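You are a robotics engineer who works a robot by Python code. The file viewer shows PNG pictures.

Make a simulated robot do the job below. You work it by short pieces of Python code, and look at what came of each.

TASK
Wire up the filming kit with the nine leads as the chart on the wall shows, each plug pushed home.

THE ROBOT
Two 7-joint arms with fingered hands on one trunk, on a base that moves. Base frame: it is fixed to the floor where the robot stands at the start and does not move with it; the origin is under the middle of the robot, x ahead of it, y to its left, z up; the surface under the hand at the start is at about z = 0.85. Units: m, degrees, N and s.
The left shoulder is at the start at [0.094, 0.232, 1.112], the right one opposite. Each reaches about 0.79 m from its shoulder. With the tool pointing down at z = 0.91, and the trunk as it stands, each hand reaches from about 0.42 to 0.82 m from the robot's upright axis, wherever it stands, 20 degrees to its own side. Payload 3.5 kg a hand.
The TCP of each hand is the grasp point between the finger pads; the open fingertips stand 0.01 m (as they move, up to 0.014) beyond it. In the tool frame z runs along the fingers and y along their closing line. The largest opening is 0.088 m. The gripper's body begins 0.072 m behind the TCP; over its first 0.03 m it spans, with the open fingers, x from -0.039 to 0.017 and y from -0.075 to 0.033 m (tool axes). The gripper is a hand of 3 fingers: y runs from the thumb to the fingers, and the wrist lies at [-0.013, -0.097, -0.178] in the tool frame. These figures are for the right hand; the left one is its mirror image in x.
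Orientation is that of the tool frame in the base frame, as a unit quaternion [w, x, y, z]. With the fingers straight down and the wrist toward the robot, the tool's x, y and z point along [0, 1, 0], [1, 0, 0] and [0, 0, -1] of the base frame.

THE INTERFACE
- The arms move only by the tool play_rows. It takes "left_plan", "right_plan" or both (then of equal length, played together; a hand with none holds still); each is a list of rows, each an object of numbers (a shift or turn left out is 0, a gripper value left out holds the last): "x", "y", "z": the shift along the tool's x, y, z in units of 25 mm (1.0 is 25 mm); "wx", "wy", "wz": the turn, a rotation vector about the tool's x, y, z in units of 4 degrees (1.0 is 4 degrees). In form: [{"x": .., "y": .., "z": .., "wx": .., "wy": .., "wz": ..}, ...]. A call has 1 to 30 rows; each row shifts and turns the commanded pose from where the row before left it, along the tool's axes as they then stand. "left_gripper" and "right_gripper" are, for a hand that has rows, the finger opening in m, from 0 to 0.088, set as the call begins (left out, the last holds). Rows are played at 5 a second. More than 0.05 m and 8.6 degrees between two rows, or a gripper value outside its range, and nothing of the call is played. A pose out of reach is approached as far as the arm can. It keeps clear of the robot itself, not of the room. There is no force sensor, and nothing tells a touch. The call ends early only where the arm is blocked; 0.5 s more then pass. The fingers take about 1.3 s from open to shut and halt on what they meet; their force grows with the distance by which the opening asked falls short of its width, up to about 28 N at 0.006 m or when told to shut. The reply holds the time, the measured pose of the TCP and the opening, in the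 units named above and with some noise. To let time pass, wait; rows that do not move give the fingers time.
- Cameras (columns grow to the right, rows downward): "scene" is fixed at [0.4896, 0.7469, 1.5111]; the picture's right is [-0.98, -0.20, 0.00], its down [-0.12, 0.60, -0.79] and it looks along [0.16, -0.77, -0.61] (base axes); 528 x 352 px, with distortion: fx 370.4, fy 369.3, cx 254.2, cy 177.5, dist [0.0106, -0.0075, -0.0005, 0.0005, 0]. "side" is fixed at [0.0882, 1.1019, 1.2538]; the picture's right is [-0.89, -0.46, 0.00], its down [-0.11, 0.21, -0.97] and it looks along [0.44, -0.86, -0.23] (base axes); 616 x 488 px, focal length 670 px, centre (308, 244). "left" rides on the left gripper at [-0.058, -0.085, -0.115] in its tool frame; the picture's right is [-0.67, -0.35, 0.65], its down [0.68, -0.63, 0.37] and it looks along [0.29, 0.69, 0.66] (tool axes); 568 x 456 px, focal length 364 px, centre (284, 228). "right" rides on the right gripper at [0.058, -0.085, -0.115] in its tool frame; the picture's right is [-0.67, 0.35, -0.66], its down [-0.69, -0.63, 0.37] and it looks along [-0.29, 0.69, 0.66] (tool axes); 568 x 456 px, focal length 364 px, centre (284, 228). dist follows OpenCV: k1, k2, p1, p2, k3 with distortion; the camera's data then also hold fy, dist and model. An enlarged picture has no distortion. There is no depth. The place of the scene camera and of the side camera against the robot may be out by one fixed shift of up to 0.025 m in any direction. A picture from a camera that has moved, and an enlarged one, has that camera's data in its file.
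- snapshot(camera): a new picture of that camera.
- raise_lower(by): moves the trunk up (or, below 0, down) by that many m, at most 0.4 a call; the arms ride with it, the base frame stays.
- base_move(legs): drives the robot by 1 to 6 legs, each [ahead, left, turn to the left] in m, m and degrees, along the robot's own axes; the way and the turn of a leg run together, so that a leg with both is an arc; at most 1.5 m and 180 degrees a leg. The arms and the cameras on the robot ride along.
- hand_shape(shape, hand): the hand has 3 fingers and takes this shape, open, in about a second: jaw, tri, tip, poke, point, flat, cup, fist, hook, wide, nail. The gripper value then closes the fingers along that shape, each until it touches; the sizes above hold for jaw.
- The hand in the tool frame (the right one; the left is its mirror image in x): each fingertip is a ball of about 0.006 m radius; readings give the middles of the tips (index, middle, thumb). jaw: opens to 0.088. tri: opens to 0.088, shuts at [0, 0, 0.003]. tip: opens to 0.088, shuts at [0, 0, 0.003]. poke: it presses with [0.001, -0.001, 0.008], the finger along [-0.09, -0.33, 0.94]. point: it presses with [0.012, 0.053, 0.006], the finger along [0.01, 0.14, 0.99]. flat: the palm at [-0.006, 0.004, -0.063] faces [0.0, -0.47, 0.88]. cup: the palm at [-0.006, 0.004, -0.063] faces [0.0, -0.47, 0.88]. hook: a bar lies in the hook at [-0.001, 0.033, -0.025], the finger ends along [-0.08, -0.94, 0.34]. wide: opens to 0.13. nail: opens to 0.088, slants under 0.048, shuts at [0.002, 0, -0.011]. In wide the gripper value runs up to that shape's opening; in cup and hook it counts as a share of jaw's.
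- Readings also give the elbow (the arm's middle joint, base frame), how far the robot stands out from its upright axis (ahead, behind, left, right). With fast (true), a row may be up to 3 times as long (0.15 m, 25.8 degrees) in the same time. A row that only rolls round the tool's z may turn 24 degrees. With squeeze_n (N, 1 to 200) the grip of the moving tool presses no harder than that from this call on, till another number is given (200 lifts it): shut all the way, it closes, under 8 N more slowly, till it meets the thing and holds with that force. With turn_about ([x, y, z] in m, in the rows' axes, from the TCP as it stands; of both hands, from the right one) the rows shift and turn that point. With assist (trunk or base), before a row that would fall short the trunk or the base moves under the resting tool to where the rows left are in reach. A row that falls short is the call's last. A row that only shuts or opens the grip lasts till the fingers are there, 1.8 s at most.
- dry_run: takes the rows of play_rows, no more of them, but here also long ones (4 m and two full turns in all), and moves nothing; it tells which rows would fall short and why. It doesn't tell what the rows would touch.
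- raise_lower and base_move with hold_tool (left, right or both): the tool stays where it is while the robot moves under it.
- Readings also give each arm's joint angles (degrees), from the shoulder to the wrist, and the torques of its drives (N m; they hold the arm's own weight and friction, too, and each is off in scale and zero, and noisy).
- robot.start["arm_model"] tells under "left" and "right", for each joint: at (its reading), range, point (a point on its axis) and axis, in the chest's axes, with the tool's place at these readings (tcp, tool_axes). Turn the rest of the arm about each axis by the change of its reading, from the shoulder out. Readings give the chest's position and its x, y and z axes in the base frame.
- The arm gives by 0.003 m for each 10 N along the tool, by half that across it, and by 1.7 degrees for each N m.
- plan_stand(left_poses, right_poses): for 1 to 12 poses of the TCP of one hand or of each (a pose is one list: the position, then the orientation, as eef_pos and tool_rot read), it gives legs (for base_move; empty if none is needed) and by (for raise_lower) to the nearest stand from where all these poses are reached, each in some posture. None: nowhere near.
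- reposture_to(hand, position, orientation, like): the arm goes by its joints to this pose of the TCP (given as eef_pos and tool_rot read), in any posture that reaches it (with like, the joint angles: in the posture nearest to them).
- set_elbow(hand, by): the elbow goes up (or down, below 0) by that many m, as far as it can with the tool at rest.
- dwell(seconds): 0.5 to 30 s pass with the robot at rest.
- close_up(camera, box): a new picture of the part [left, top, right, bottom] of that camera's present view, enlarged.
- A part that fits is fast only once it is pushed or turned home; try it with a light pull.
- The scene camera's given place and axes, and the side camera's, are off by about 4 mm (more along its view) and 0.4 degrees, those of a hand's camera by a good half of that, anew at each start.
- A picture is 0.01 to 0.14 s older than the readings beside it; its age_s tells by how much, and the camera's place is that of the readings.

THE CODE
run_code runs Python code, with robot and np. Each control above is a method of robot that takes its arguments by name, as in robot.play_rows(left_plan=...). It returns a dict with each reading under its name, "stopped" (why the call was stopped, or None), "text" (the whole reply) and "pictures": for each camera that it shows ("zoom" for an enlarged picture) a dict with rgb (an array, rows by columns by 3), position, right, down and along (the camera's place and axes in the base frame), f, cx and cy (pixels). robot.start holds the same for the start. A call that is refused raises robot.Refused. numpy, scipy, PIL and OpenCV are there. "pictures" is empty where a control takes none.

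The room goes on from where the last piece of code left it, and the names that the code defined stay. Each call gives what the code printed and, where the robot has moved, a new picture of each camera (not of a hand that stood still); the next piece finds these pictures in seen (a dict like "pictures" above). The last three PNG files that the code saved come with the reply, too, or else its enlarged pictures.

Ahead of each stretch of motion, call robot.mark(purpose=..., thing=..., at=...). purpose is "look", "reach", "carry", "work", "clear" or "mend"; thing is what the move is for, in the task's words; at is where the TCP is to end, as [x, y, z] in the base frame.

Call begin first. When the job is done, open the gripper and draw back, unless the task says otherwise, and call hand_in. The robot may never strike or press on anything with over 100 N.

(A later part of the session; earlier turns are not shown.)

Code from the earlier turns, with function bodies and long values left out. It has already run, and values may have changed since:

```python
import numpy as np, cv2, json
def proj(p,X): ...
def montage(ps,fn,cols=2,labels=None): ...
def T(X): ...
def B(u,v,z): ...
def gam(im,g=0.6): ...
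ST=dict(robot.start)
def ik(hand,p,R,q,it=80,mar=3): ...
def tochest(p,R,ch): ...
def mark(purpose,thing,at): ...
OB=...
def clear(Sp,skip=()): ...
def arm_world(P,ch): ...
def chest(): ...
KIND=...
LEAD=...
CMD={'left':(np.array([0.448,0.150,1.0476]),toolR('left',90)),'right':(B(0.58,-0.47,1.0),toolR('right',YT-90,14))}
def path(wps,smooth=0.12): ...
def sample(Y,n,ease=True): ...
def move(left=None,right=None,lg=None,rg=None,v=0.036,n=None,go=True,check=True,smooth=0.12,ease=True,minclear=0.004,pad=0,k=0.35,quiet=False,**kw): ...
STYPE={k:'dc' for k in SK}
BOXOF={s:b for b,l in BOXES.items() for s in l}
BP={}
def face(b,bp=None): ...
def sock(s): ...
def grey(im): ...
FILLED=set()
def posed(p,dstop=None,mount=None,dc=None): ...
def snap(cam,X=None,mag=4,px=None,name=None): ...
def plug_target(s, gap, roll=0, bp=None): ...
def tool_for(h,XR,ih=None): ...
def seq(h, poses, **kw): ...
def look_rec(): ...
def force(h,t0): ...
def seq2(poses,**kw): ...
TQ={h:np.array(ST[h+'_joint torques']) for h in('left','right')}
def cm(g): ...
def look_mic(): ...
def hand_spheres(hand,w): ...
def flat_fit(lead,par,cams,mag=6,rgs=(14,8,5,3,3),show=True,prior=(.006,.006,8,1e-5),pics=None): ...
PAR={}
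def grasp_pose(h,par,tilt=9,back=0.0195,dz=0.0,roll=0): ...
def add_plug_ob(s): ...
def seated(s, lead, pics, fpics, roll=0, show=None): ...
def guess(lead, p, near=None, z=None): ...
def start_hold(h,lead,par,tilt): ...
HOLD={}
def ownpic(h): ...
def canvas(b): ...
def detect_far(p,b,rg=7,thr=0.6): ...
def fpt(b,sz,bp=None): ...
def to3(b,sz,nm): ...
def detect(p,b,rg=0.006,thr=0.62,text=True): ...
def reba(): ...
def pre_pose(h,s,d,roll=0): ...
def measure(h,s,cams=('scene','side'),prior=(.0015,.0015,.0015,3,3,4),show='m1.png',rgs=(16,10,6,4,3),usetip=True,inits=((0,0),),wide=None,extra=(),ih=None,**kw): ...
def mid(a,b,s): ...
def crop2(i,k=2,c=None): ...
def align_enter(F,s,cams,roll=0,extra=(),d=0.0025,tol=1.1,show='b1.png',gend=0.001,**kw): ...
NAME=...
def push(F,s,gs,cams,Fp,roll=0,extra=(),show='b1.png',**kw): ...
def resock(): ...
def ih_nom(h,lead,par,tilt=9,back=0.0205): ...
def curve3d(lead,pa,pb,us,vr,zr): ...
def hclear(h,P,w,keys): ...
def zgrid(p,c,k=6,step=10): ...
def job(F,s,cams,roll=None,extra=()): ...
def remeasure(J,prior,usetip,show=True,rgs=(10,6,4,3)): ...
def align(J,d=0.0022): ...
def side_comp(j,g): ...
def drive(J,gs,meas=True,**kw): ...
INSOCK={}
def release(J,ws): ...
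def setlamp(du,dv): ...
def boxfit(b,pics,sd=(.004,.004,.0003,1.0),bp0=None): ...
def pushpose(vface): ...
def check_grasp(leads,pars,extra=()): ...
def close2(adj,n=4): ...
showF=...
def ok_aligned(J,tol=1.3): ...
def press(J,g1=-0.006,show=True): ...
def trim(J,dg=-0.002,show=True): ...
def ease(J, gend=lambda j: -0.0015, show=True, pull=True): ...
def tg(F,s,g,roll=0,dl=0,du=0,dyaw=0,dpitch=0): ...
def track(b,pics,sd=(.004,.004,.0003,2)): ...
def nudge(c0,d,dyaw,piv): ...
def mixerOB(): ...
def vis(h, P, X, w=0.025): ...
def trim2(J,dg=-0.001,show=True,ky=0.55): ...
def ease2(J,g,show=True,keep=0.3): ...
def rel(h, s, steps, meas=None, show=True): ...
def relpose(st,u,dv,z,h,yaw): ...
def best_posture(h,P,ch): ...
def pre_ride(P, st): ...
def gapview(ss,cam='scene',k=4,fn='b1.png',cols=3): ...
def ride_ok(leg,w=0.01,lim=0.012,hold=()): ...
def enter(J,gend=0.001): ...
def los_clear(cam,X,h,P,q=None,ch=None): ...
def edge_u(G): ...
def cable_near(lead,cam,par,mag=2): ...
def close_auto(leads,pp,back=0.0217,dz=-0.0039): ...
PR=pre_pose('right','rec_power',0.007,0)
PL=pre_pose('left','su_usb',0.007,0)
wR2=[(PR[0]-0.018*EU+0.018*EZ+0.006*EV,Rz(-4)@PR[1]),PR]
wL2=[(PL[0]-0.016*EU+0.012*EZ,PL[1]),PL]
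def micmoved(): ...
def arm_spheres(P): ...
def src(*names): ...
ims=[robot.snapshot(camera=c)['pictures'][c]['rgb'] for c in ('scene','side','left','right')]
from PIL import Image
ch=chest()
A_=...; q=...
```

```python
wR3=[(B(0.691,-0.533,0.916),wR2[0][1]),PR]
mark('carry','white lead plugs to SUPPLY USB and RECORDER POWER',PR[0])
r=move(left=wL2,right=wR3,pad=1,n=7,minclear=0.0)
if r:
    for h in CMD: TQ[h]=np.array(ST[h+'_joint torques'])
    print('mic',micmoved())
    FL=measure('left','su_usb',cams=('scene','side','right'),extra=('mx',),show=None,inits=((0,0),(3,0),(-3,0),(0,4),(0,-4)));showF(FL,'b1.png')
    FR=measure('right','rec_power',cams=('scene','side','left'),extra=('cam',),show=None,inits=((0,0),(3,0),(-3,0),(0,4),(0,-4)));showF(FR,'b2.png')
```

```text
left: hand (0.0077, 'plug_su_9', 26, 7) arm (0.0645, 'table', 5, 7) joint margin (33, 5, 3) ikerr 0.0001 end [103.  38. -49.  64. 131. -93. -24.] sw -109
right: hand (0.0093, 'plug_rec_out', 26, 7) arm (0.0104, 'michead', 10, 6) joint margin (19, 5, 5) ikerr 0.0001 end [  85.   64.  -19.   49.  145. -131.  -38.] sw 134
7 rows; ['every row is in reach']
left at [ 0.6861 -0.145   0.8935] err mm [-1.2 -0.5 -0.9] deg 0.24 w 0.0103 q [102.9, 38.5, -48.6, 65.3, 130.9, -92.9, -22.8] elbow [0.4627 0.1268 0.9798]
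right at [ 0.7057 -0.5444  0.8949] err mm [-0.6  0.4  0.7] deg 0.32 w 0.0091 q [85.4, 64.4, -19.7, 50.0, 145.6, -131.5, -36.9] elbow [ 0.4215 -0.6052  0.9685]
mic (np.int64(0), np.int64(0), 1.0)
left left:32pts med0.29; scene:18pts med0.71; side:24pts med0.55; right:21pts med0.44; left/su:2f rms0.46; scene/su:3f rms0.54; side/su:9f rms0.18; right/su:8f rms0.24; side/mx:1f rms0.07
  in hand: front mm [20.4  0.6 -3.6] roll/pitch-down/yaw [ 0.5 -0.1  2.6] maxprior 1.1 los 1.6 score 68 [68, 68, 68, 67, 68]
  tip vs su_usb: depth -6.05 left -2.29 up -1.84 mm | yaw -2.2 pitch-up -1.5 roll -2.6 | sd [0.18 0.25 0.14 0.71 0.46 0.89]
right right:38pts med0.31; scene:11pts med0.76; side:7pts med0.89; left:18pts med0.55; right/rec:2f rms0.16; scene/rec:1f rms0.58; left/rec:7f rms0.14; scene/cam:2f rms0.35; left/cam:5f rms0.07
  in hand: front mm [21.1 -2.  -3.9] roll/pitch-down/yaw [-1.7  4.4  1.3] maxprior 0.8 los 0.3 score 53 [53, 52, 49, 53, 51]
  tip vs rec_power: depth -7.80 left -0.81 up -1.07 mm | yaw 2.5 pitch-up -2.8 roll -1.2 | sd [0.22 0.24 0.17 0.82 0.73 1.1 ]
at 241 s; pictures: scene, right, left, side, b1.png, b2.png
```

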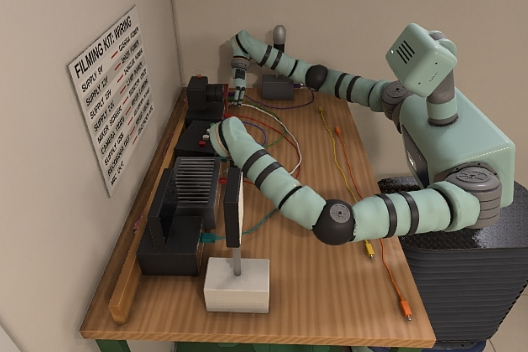

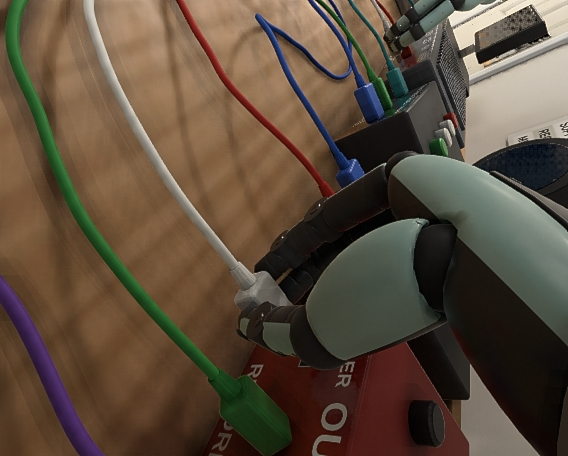

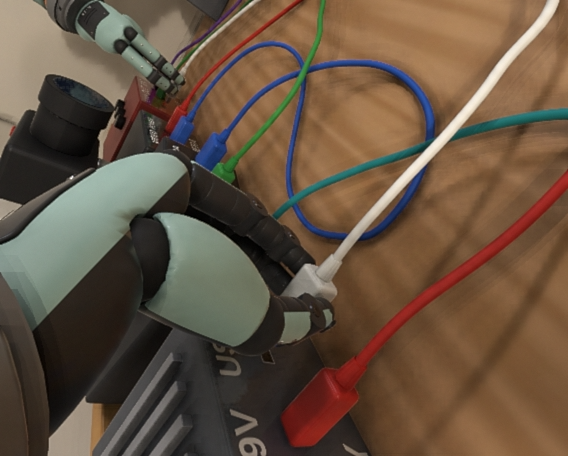

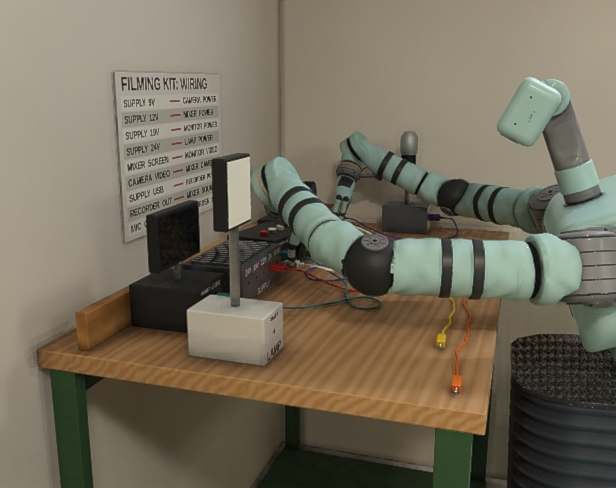

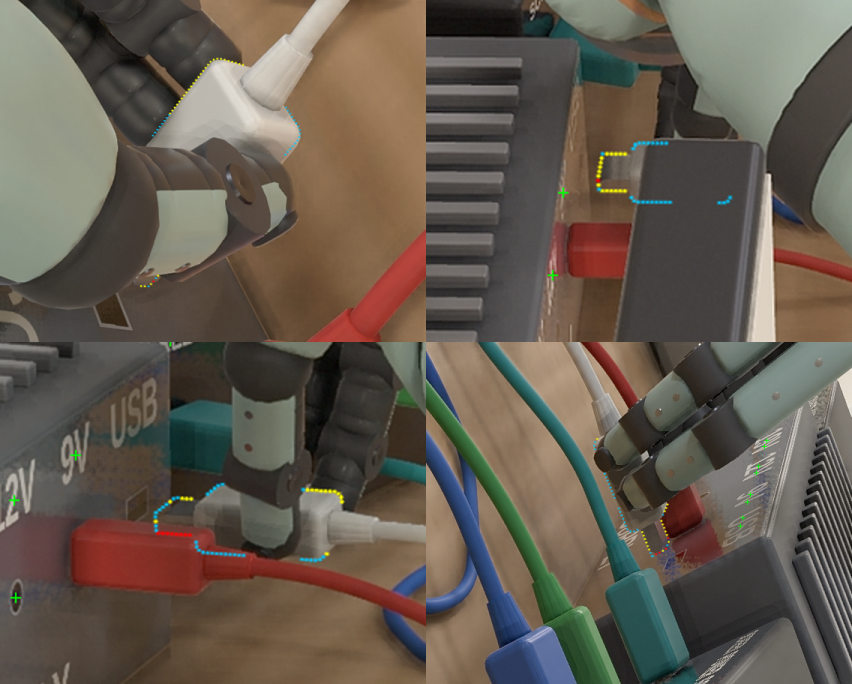

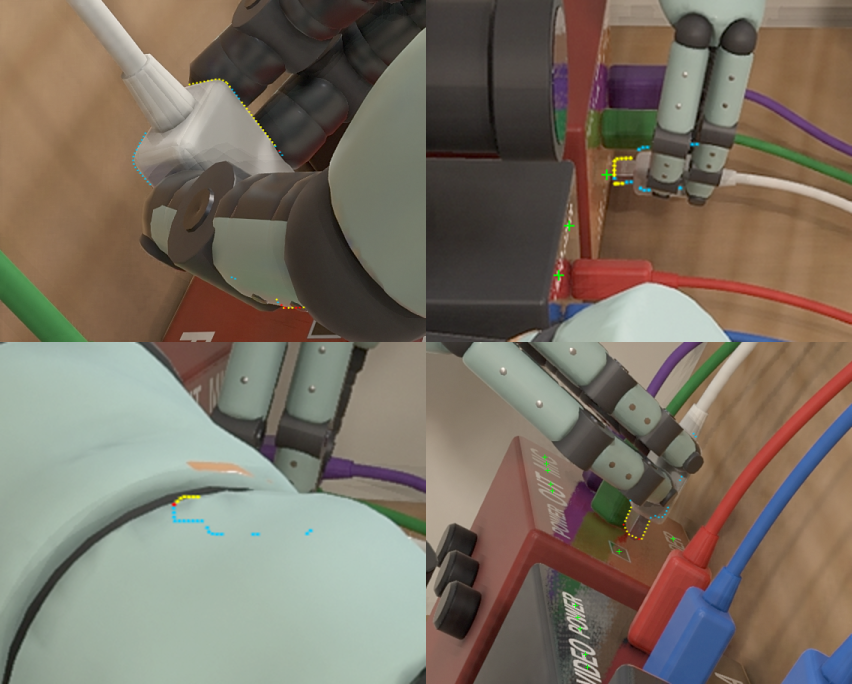

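```python
FR=measure('right','rec_power',cams=('scene','left'),extra=('cam',),show=None,ih=FR['ih'])
J=[job(FL,'su_usb',('scene','side','right'),extra=('mx',)),job(FR,'rec_power',('scene','left'),extra=('cam',))]
align(J);print(ok_aligned(J),micmoved())
```

```text
right right:32pts med0.38; scene:7pts med1.17; left:16pts med0.36; right/rec:2f rms0.14; scene/rec:1f rms0.73; left/rec:7f rms0.19; scene/cam:2f rms0.51; left/cam:5f rms0.08
  in hand: front mm [20.9 -2.1 -3.6] roll/pitch-down/yaw [-2.2  4.4  1.8] maxprior 0.9 los -0.3 score 41 
  tip vs rec_power: depth -7.77 left -0.68 up -1.02 mm | yaw 3.1 pitch-up -2.8 roll -1.7 | sd [0.22 0.24 0.17 0.82 0.74 1.14]
left reading minus command mm [ 1.4  1.  -1.6] deg 0.38 w 0.0107 force [-0.2 -0.5  0.2]
right reading minus command mm [-0.1 -1.1 -0.2] deg 0.36 w 0.0091 force [-0.3  0.  -0.3]
left left:29pts med0.22; scene:16pts med0.99; side:26pts med0.56; right:17pts med0.29; left/su:3f rms0.27; scene/su:3f rms0.47; side/su:9f rms0.18; right/su:5f rms0.53; side/mx:1f rms0.03
  in hand: front mm [20.5  0.4 -4. ] roll/pitch-down/yaw [0.1 1.  1.8] maxprior 0.8 los -0.7 score 69 
  tip vs su_usb: depth -1.63 left 0.78 up -1.43 mm | yaw -1.3 pitch-up -1.0 roll -0.5 | sd [0.17 0.28 0.14 0.66 0.42 0.82]
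  box [ 0.7218 -0.0679  0.8909  1.3217]
right right:40pts med0.25; scene:12pts med0.39; left:16pts med0.60; right/rec:2f rms0.23; left/rec:3f rms0.25; scene/cam:1f rms0.23; left/cam:4f rms0.11
  in hand: front mm [21.1 -2.  -3.6] roll/pitch-down/yaw [-2.3  4.   1.1] maxprior 0.5 los 1.1 score 54 
  tip vs rec_power: depth -1.88 left 0.81 up 0.72 mm | yaw -0.4 pitch-up 0.6 roll 0.1 | sd [0.3  0.23 0.18 0.79 0.61 0.95]
  box [ 0.7447 -0.5837  0.8912  0.8593]
False (np.int64(0), np.int64(0), 1.0)
at 242 s; pictures: scene, right, left, side, b1.png
```

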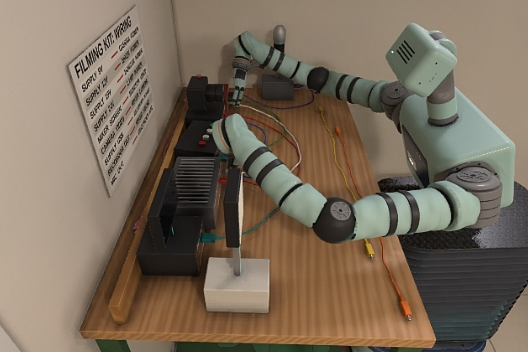

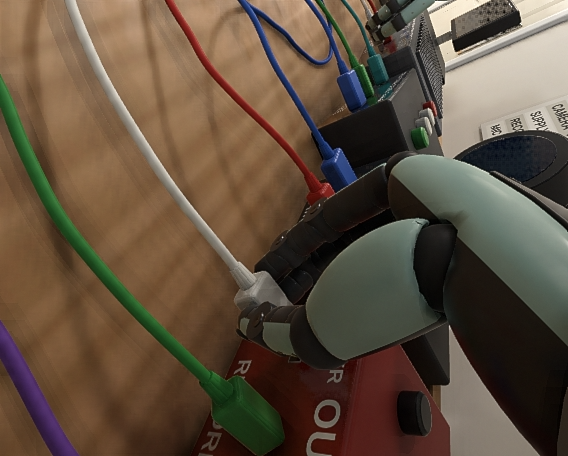

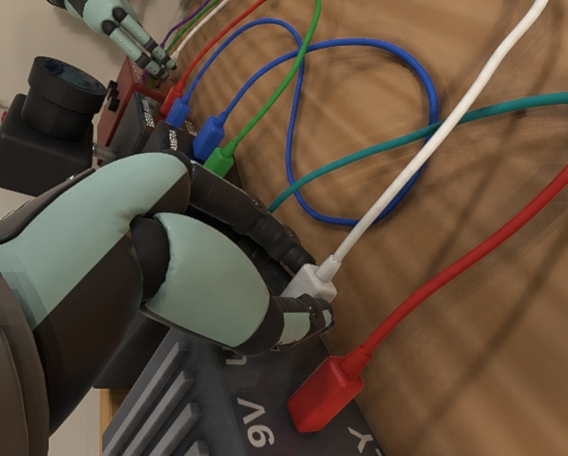

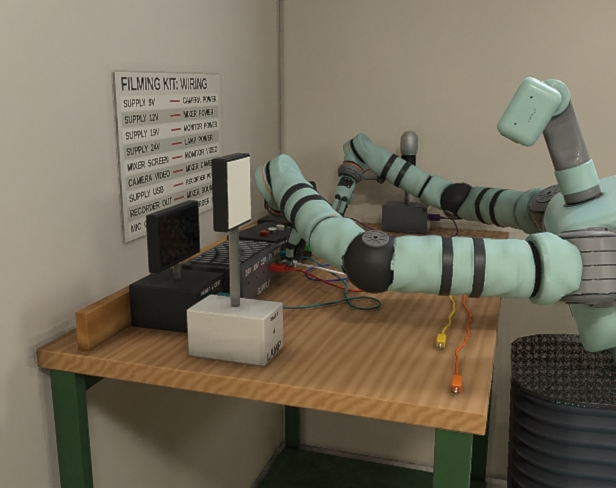

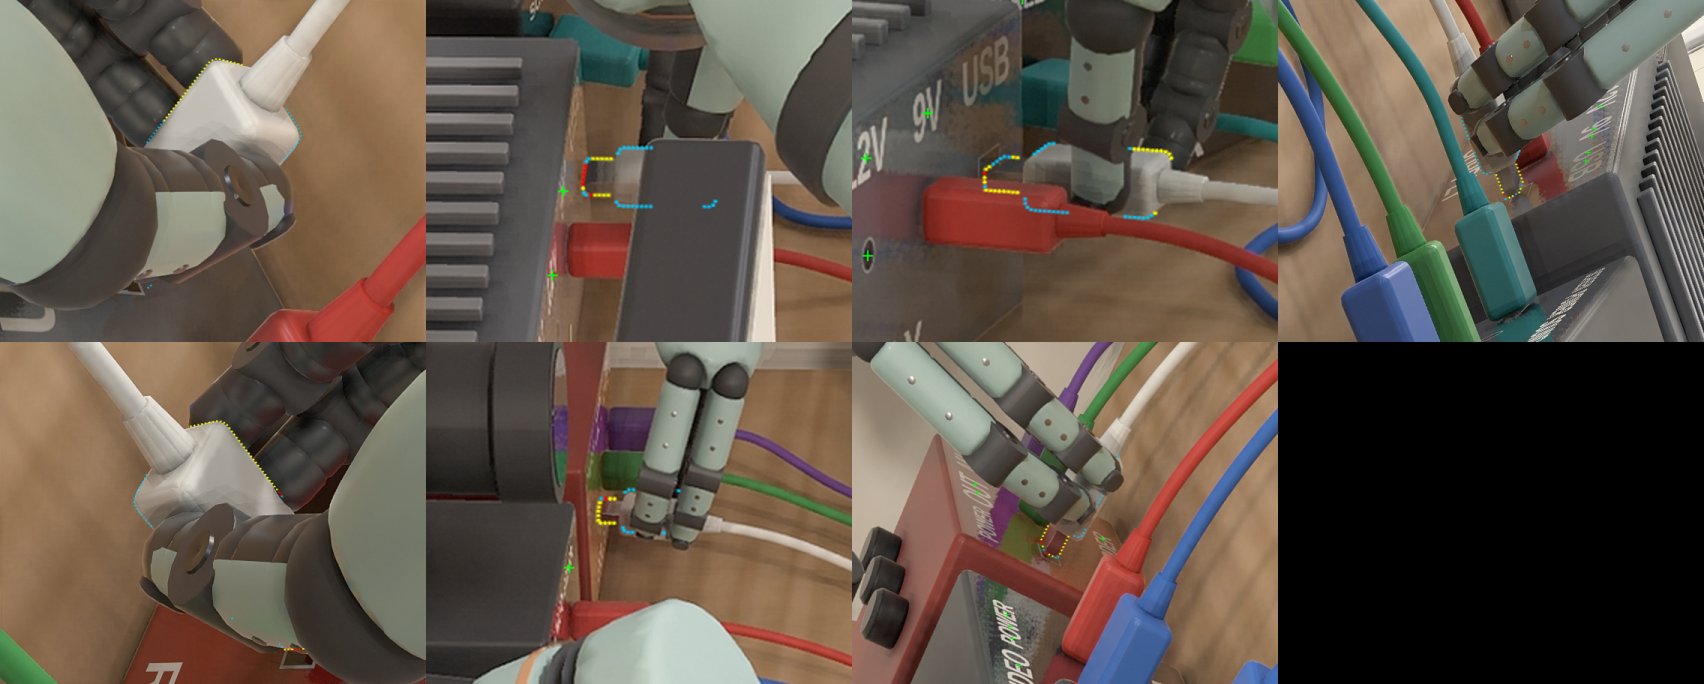

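```python
enter(J);print(micmoved())
```

```text
left reading minus command mm [-0.9 -0.3 -0.3] deg 0.46 w 0.0104 force [7.2 0.6 0. ]
right reading minus command mm [-3.   0.7  1.7] deg 0.26 w 0.0097 force [10.4 -1.8 -0.9]
left left:33pts med0.25; scene:2pts med0.14; side:11pts med0.31; right:3pts med1.46; left/su:3f rms0.18; scene/su:3f rms0.43; side/su:9f rms0.17; right/su:2f rms0.33; scene/mx:1f rms0.19; side/mx:1f rms0.22; left/mx:1f rms0.07
  in hand: front mm [18.8  1.  -4.9] roll/pitch-down/yaw [-0.5  3.7  3.9] maxprior 0.5 los 0.0 score 40 
  tip vs su_usb: depth 4.23 left -0.63 up -0.16 mm | yaw 2.2 pitch-up -3.1 roll -0.4 | sd [0.25 0.57 0.61 0.98 0.97 1.24]
  box [ 0.7216 -0.0673  0.8911  1.2738]
right right:33pts med0.19; right/rec:4f rms0.28; left/rec:1f rms0.03; scene/cam:1f rms0.07; left/cam:3f rms0.09
  in hand: front mm [19.1 -2.1 -3.8] roll/pitch-down/yaw [-2.2  4.9  0.1] maxprior 0.5 los -0.1 score 28 
  tip vs rec_power: depth 3.05 left -0.51 up 0.74 mm | yaw -1.4 pitch-up -0.9 roll 0.3 | sd [0.78 0.78 0.82 1.31 1.23 1.72]
  box [ 0.7448 -0.5829  0.8911  1.0206]
(np.int64(0), np.int64(0), 1.0)
at 243 s; pictures: scene, right, left, side, b1.png
```

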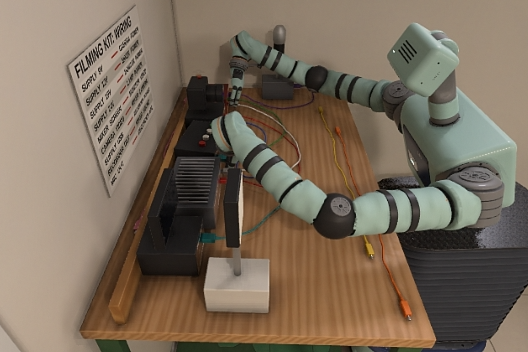

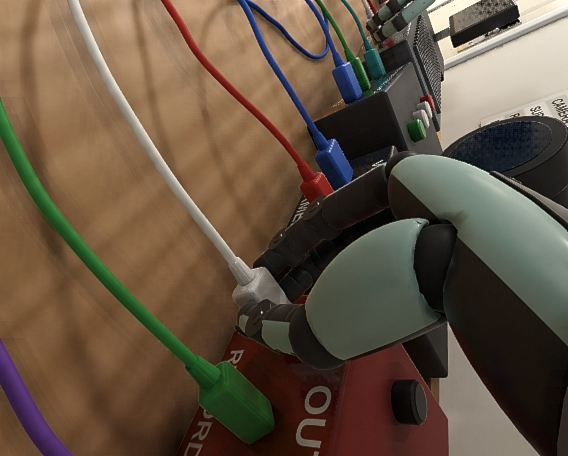

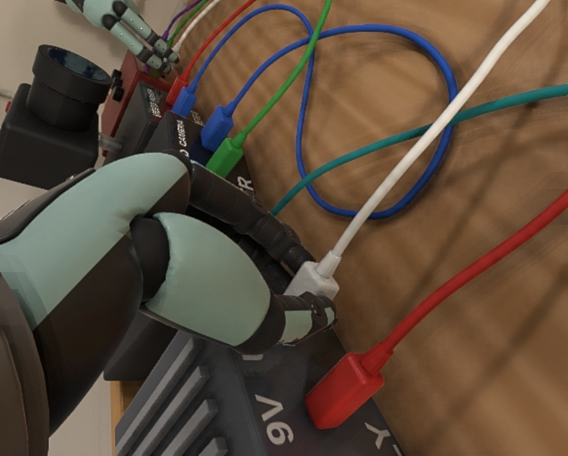

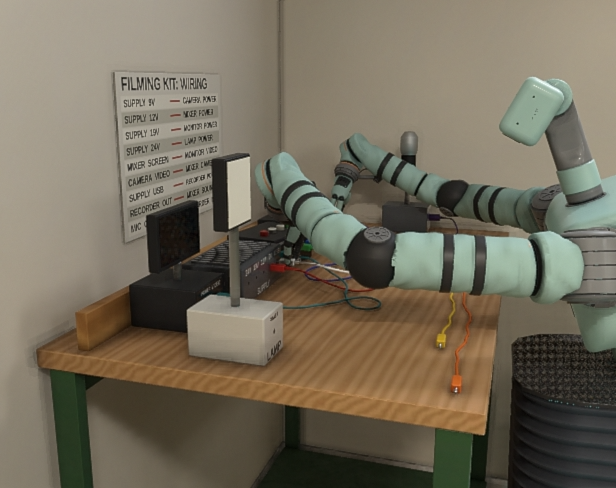

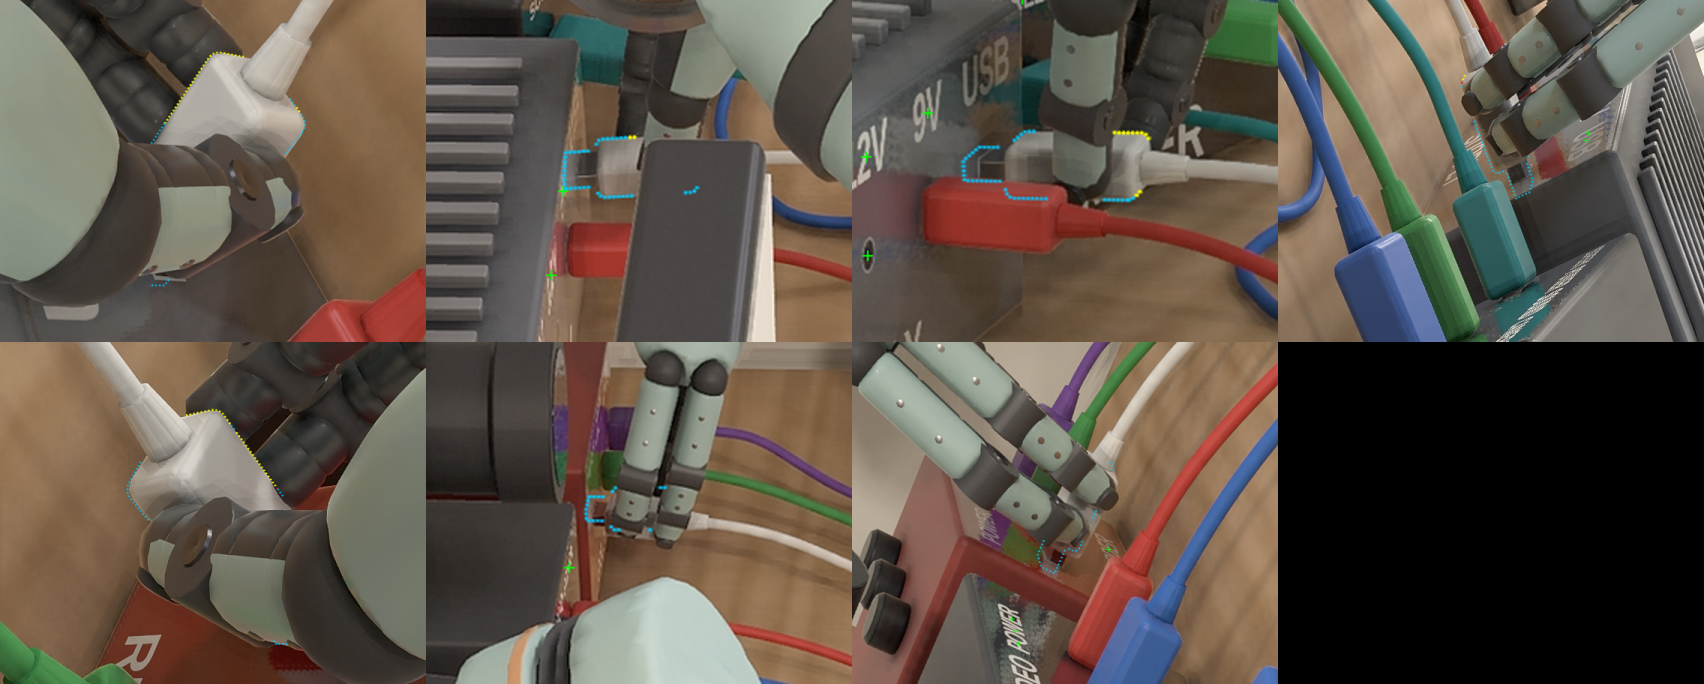

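```python
press(J,-0.006);print(micmoved())
```

```text
left reading minus command mm [-3.4 -2.9 -1. ] deg 0.56 w 0.0114 force [11.6  2.8  1.1]
right reading minus command mm [-4.1  0.6  2.1] deg 0.26 w 0.0098 force [13.4 -0.3 -1.5]
left left:35pts med0.29; side:9pts med0.10; right:4pts med0.09; left/su:3f rms0.31; scene/su:1f rms0.07; side/su:9f rms0.13; left/mx:3f rms0.21
  in hand: front mm [17.2  1.1 -5.2] roll/pitch-down/yaw [0.4 5.3 5.6] maxprior 1.0 los -0.9 score 41 
  tip vs su_usb: depth 8.62 left 0.33 up -0.53 mm | yaw 3.7 pitch-up -4.6 roll 0.5 | sd [0.24 0.23 0.25 0.78 0.65 1.12]
  box [ 0.7214 -0.0683  0.8913  1.4024]
right right:37pts med0.35; left:2pts med0.12; right/rec:3f rms0.35; scene/cam:1f rms0.09; left/cam:4f rms0.10; right/cam:3f rms0.07
  in hand: front mm [19.5 -0.6 -5.3] roll/pitch-down/yaw [-1.7  5.   1. ] maxprior 0.6 los 0.0 score 30 
  tip vs rec_power: depth 9.88 left -0.14 up -0.12 mm | yaw -0.4 pitch-up -1.0 roll 0.8 | sd [0.52 0.3  0.28 1.32 1.24 1.68]
  box [ 0.7447 -0.5829  0.8911  0.9528]
(np.int64(0), np.int64(0), 1.0)
at 244 s; pictures: scene, right, left, side, b1.png
```

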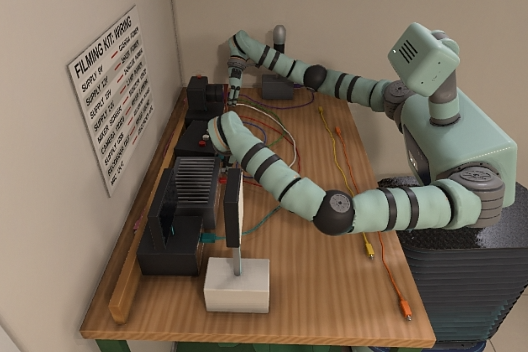

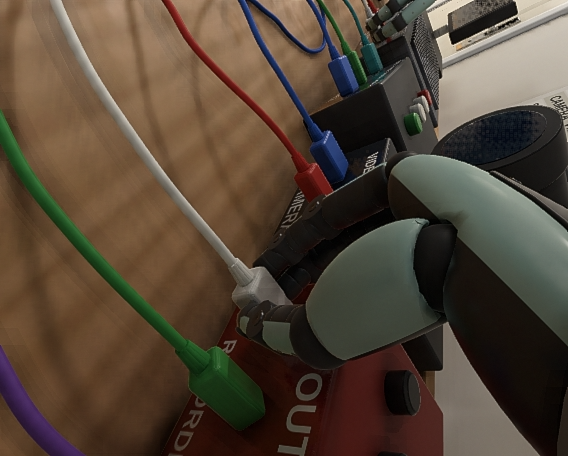

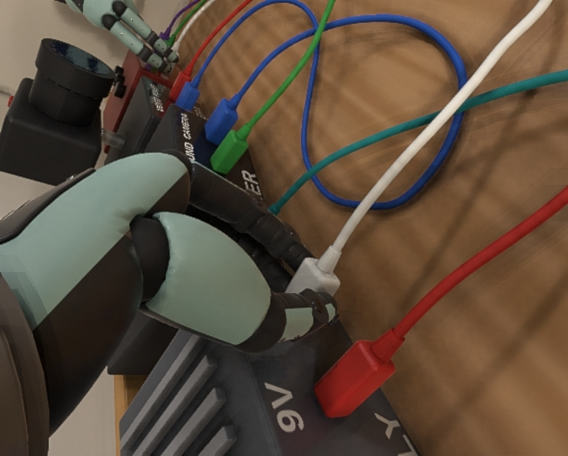

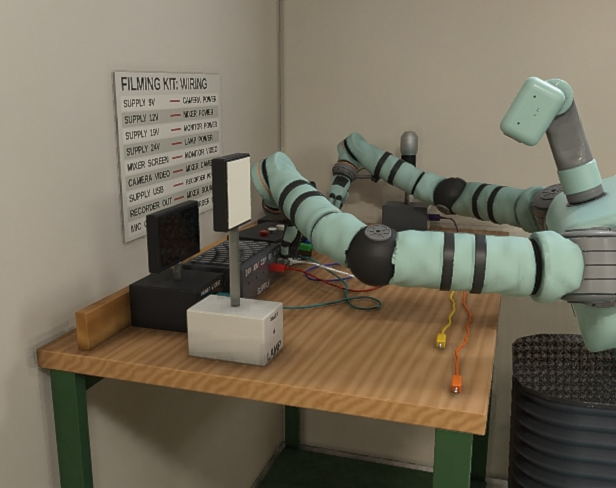

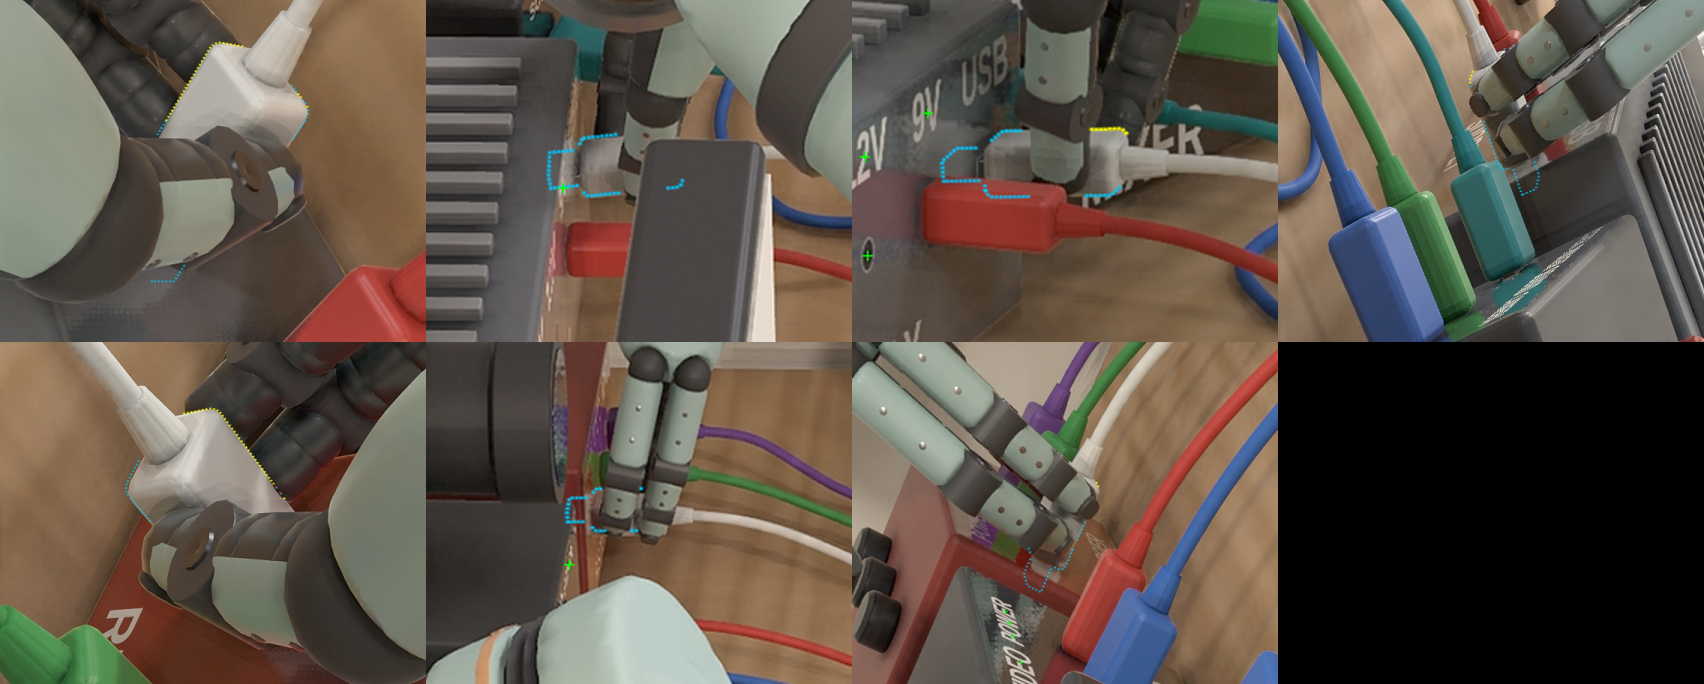

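```python
trim2(J,lambda j:-0.0015 if j['h']=='left' else -0.0007);print(micmoved())
```

```text
left to [-0.0075  0.0024 -0.0021 -2.0461] shift [ 1.5  2.1 -2.1]
right to [-0.0067 -0.0014 -0.0004  0.2066] shift [ 0.7 -0.3 -0.4]
left reading minus command mm [-4.1 -2.   1.2] deg 0.11 w 0.0115 force [10.1  3.7 -0. ]
right reading minus command mm [-3.5  0.5  2.7] deg 0.33 w 0.0098 force [15.2 -1.1 -1.7]
left left:30pts med0.13; side:11pts med0.21; right:3pts med0.48; left/su:3f rms0.16; scene/su:2f rms0.28; side/su:8f rms0.17; right/su:1f rms0.19; left/mx:2f rms0.02
  in hand: front mm [18.  -0.4 -4.3] roll/pitch-down/yaw [0.5 3.  2. ] maxprior 0.9 los 0.1 score 36 
  tip vs su_usb: depth 9.61 left -0.28 up -0.34 mm | yaw -1.7 pitch-up -2.1 roll 0.3 | sd [0.21 0.24 0.25 0.72 0.6  1.34]
  box [ 0.7216 -0.0678  0.8911  1.5194]
right right:40pts med0.48; left:2pts med0.14; right/rec:3f rms0.26; scene/cam:1f rms0.09; left/cam:4f rms0.12; right/cam:3f rms0.05
  in hand: front mm [19.2 -0.3 -5.5] roll/pitch-down/yaw [-1.7  5.1  1.3] maxprior 0.7 los -0.2 score 33 
  tip vs rec_power: depth 9.91 left -0.01 up -0.14 mm | yaw -0.1 pitch-up -0.9 roll 0.8 | sd [0.54 0.31 0.29 1.44 1.35 1.68]
  box [ 0.7451 -0.5829  0.891   0.9014]
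(np.int64(0), np.int64(0), 1.0)
at 245 s; pictures: scene, side, b1.png
```

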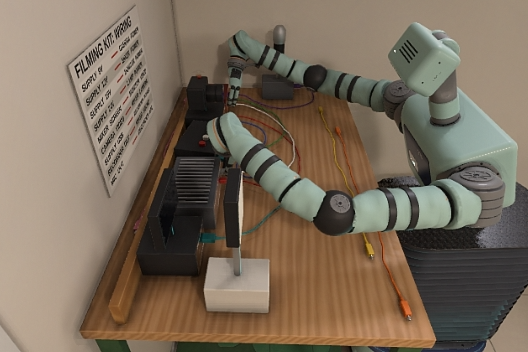

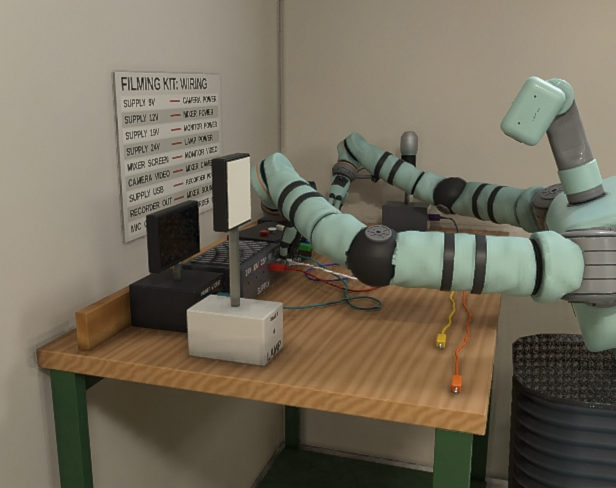

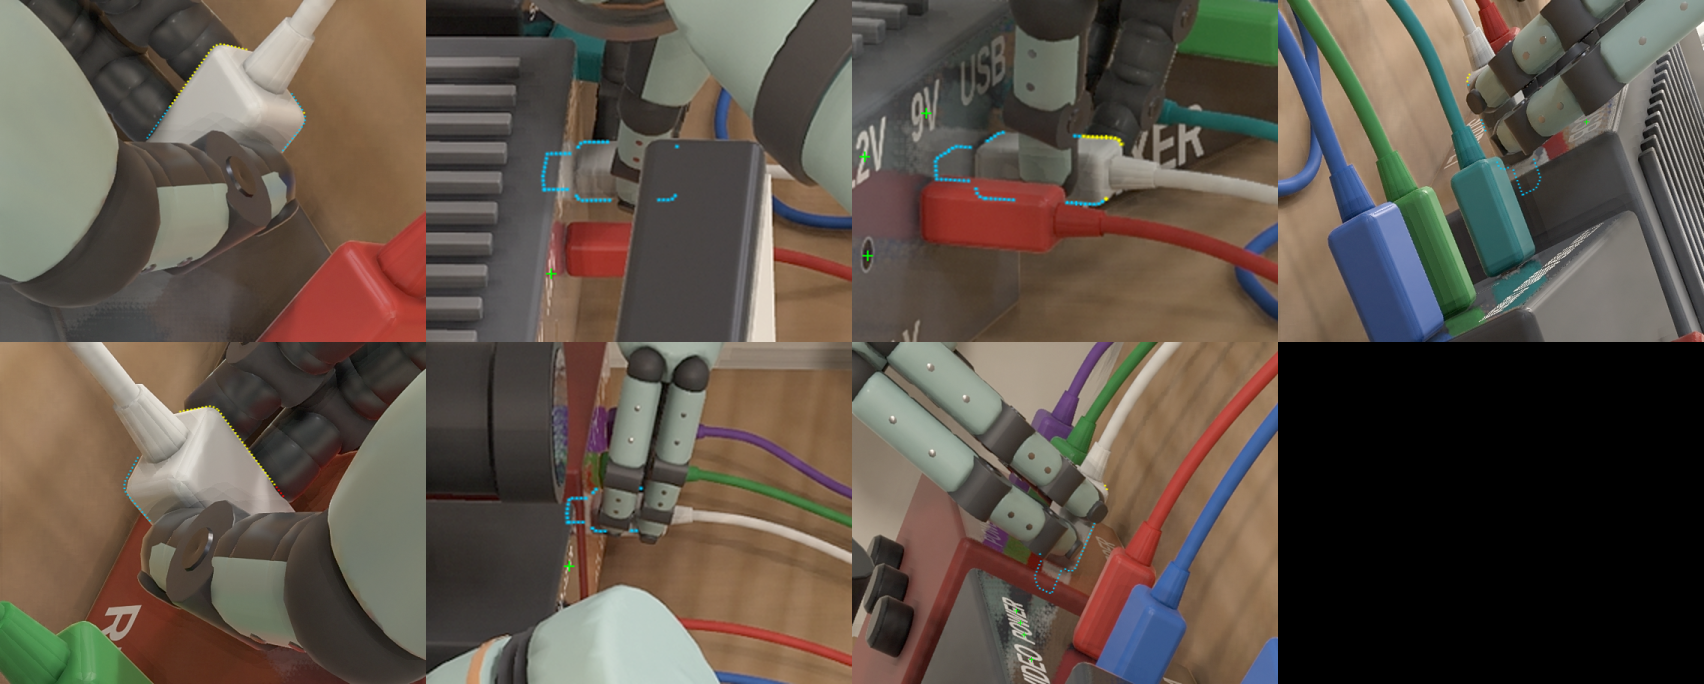

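```python
ims=gapview(['su_usb','rec_power'],'scene',5,None)+gapview(['su_usb'],'side',5,None)
p=snap('left',sock('rec_power'),6);ims.append(cv2.resize(crop2(gam(p['rgb']),2.5),(378,304)))
p=snap('right',sock('su_usb'),6);ims.append(cv2.resize(crop2(gam(p['rgb']),2.5),(378,304)))
ims+=gapview(['mic'],'side',5,None)
montage(ims,'b1.png',3)
```

```text
at 245 s; pictures: b1.png
```

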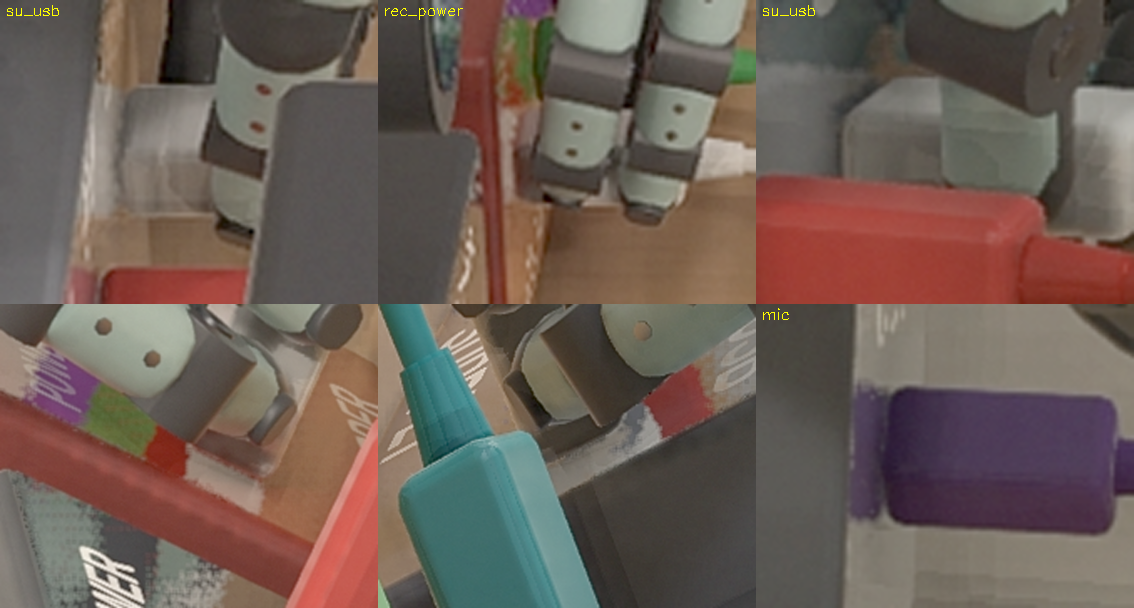

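```python
trim2(J[:1],-0.0013,show=False,ky=0.3)
ease2(J,-0.0012);print(micmoved())
```

```text
left to [-0.0088  0.0023 -0.003  -1.5297] shift [ 1.3 -0.3 -0.9]
left reading minus command mm [-4.4 -2.2  1.3] deg 0.4 w 0.0123 force [12.7  3.3 -0.2]
left left:31pts med0.16; side:12pts med0.17; right:1pts med0.20; left/su:3f rms0.06; scene/su:2f rms2.15; side/su:8f rms0.20; left/mx:2f rms0.03
  in hand: front mm [17.9 -0.4 -4.1] roll/pitch-down/yaw [0.2 1.8 2.6] maxprior 0.8 los -0.2 score 40 
  tip vs su_usb: depth 9.70 left -0.17 up -0.17 mm | yaw -1.0 pitch-up -0.8 roll 0.0 | sd [0.24 0.25 0.26 0.85 0.74 1.61]
  box [ 0.7221 -0.0683  0.8911  1.5852]
left reading minus command mm [ 1.7 -0.5 -0.1] deg 0.09 w 0.0128 force [-0.5 -1.5  0.6]
right reading minus command mm [0.9 0.8 0.7] deg 0.17 w 0.0099 force [ 4.   3.  -2.6]
left left:31pts med0.27; side:11pts med0.12; right:1pts med0.33; left/su:3f rms0.05; scene/su:2f rms0.87; side/su:6f rms0.19; left/mx:3f rms0.26
  in hand: front mm [20.7  0.3 -4.1] roll/pitch-down/yaw [-0.6  1.2  2.1] maxprior 1.0 los -0.2 score 38 
  tip vs su_usb: depth 9.85 left -0.06 up -0.07 mm | yaw -0.1 pitch-up -0.1 roll -0.7 | sd [0.27 0.25 0.27 0.89 0.79 1.71]
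  box [ 0.7221 -0.0686  0.8908  1.6784]
right right:35pts med0.34; left:2pts med0.15; right/rec:3f rms0.32; scene/cam:1f rms0.06; left/cam:4f rms0.10; right/cam:3f rms0.04
  in hand: front mm [20.  -1.4 -4.3] roll/pitch-down/yaw [-1.9  4.3  2.7] maxprior 0.5 los -0.1 score 30 
  tip vs rec_power: depth 8.83 left 0.27 up -0.06 mm | yaw 1.4 pitch-up -0.2 roll 0.4 | sd [0.59 0.28 0.28 1.42 1.4  1.72]
  box [ 0.746  -0.5829  0.8909  0.851 ]
(np.int64(0), np.int64(0), 1.0)
at 246 s; pictures: scene, side, b1.png
```

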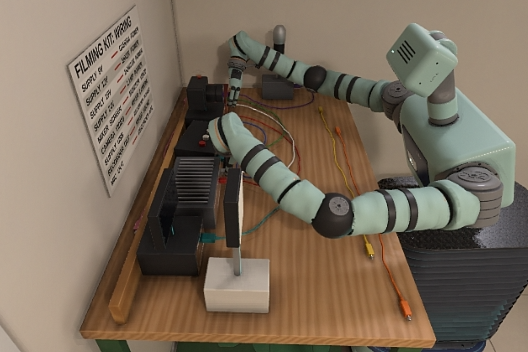

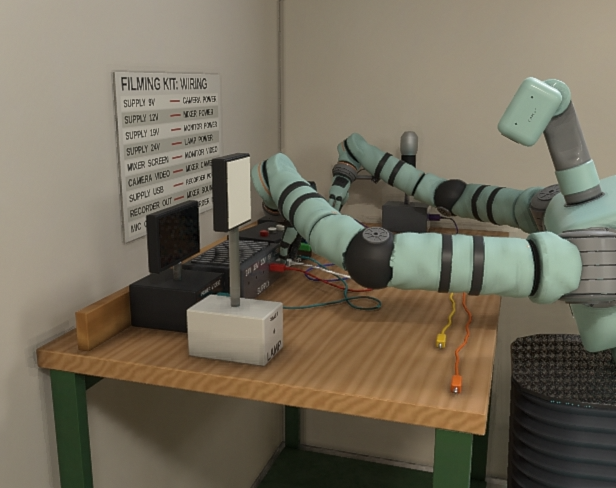

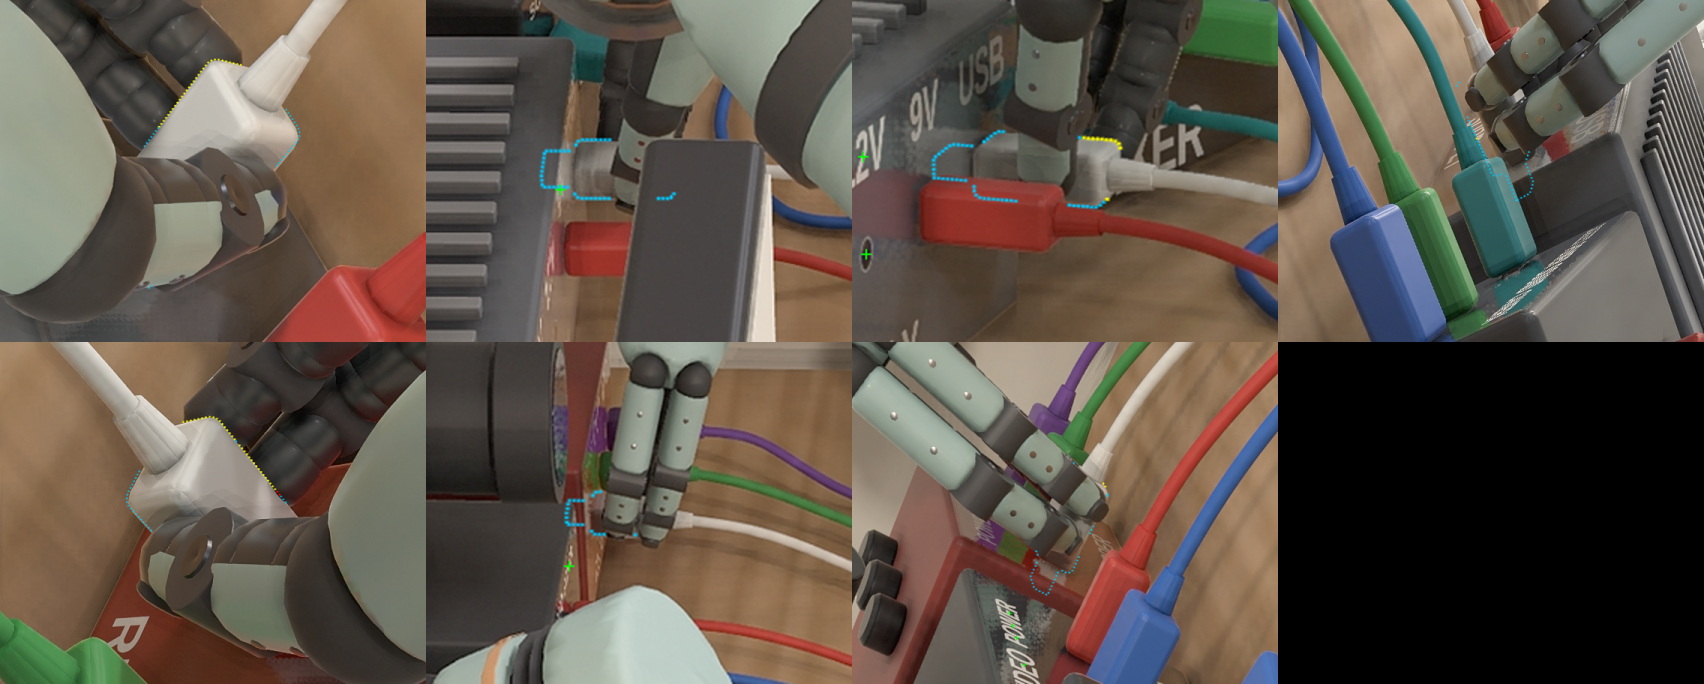

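```python
def ref_pics(ss,cam='scene'): return [snap(cam,sock(s)-0.03*face(BOXOF[s])[1],6) for s in ss]
def shiftpx(a,b,X,half=(16,12)):
    u=proj(posed(a),X).round().astype(int);A_=grey(a['rgb']).astype(np.float32);B_=grey(b['rgb']).astype(np.float32)
    t=A_[u[1]-half[1]:u[1]+half[1],u[0]-half[0]:u[0]+half[0]];m=cv2.matchTemplate(B_[u[1]-half[1]-10:u[1]+half[1]+10,u[0]-half[0]-10:u[0]+half[0]+10],t,cv2.TM_CCOEFF_NORMED)
    m=cv2.resize(m,None,fx=5,fy=5,interpolation=cv2.INTER_CUBIC);j,i=np.unravel_index(m.argmax(),m.shape);mm=((X-a['position'])@a['along'])/a['f']*1000
    return np.round([(i-52)/5*mm,(j-52)/5*mm,m.max()],2)
r0=ref_pics(['rec_power']);s0=ref_pics(['su_usb'],'side')
ease2(J,lambda j:-0.0003 if j['h']=='left' else 0.0006,show=False)
r1=ref_pics(['rec_power']);s1=ref_pics(['su_usb'],'side')
print(shiftpx(r0[0],r1[0],sock('rec_power')-0.04*face('rec')[1],(9,10)),shiftpx(s0[0],s1[0],sock('su_usb')-0.038*face('su')[1]))
ims=gapview(['su_usb','rec_power'],'scene',5,None)+gapview(['su_usb'],'side',5,None)
p=snap('left',sock('rec_power'),6);ims.append(cv2.resize(crop2(gam(p['rgb']),2.5),(378,304)))
montage(ims,'b1.png',4)
```

```text
left reading minus command mm [ 2.6 -0.7 -0. ] deg 0.14 w 0.012 force [-1.4 -1.4  0.7]
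right reading minus command mm [ 0.8 -0.7 -0.1] deg 0.22 w 0.01 force [-3.1  1.3 -2.5]
left left:31pts med0.29; side:10pts med0.12; left/su:3f rms0.07; scene/su:2f rms0.82; side/su:6f rms0.18; right/su:1f rms0.02; left/mx:2f rms0.04
  in hand: front mm [20.6  0.6 -4. ] roll/pitch-down/yaw [-0.2  1.2  1.6] maxprior 1.1 los -0.0 score 36 
  tip vs su_usb: depth 9.78 left -0.17 up -0.07 mm | yaw -0.8 pitch-up -0.3 roll -0.3 | sd [0.26 0.25 0.27 0.9  0.79 1.61]
  box [ 0.7222 -0.0681  0.8914  1.7099]
right right:35pts med0.46; right/rec:3f rms0.31; scene/cam:1f rms0.06; left/cam:4f rms0.07; right/cam:3f rms0.05
  in hand: front mm [21.1 -1.2 -4. ] roll/pitch-down/yaw [-2.4  3.8  3.1] maxprior 0.5 los 0.2 score 28 
  tip vs rec_power: depth 8.80 left 0.22 up 0.01 mm | yaw 1.6 pitch-up 0.3 roll -0.1 | sd [0.59 0.28 0.29 1.42 1.42 1.69]
  box [ 0.7453 -0.5832  0.8912  0.845 ]
[0.12 0.36 0.99] [-0.07  0.07  1.  ]
at 247 s; pictures: scene, side, b1.png
```

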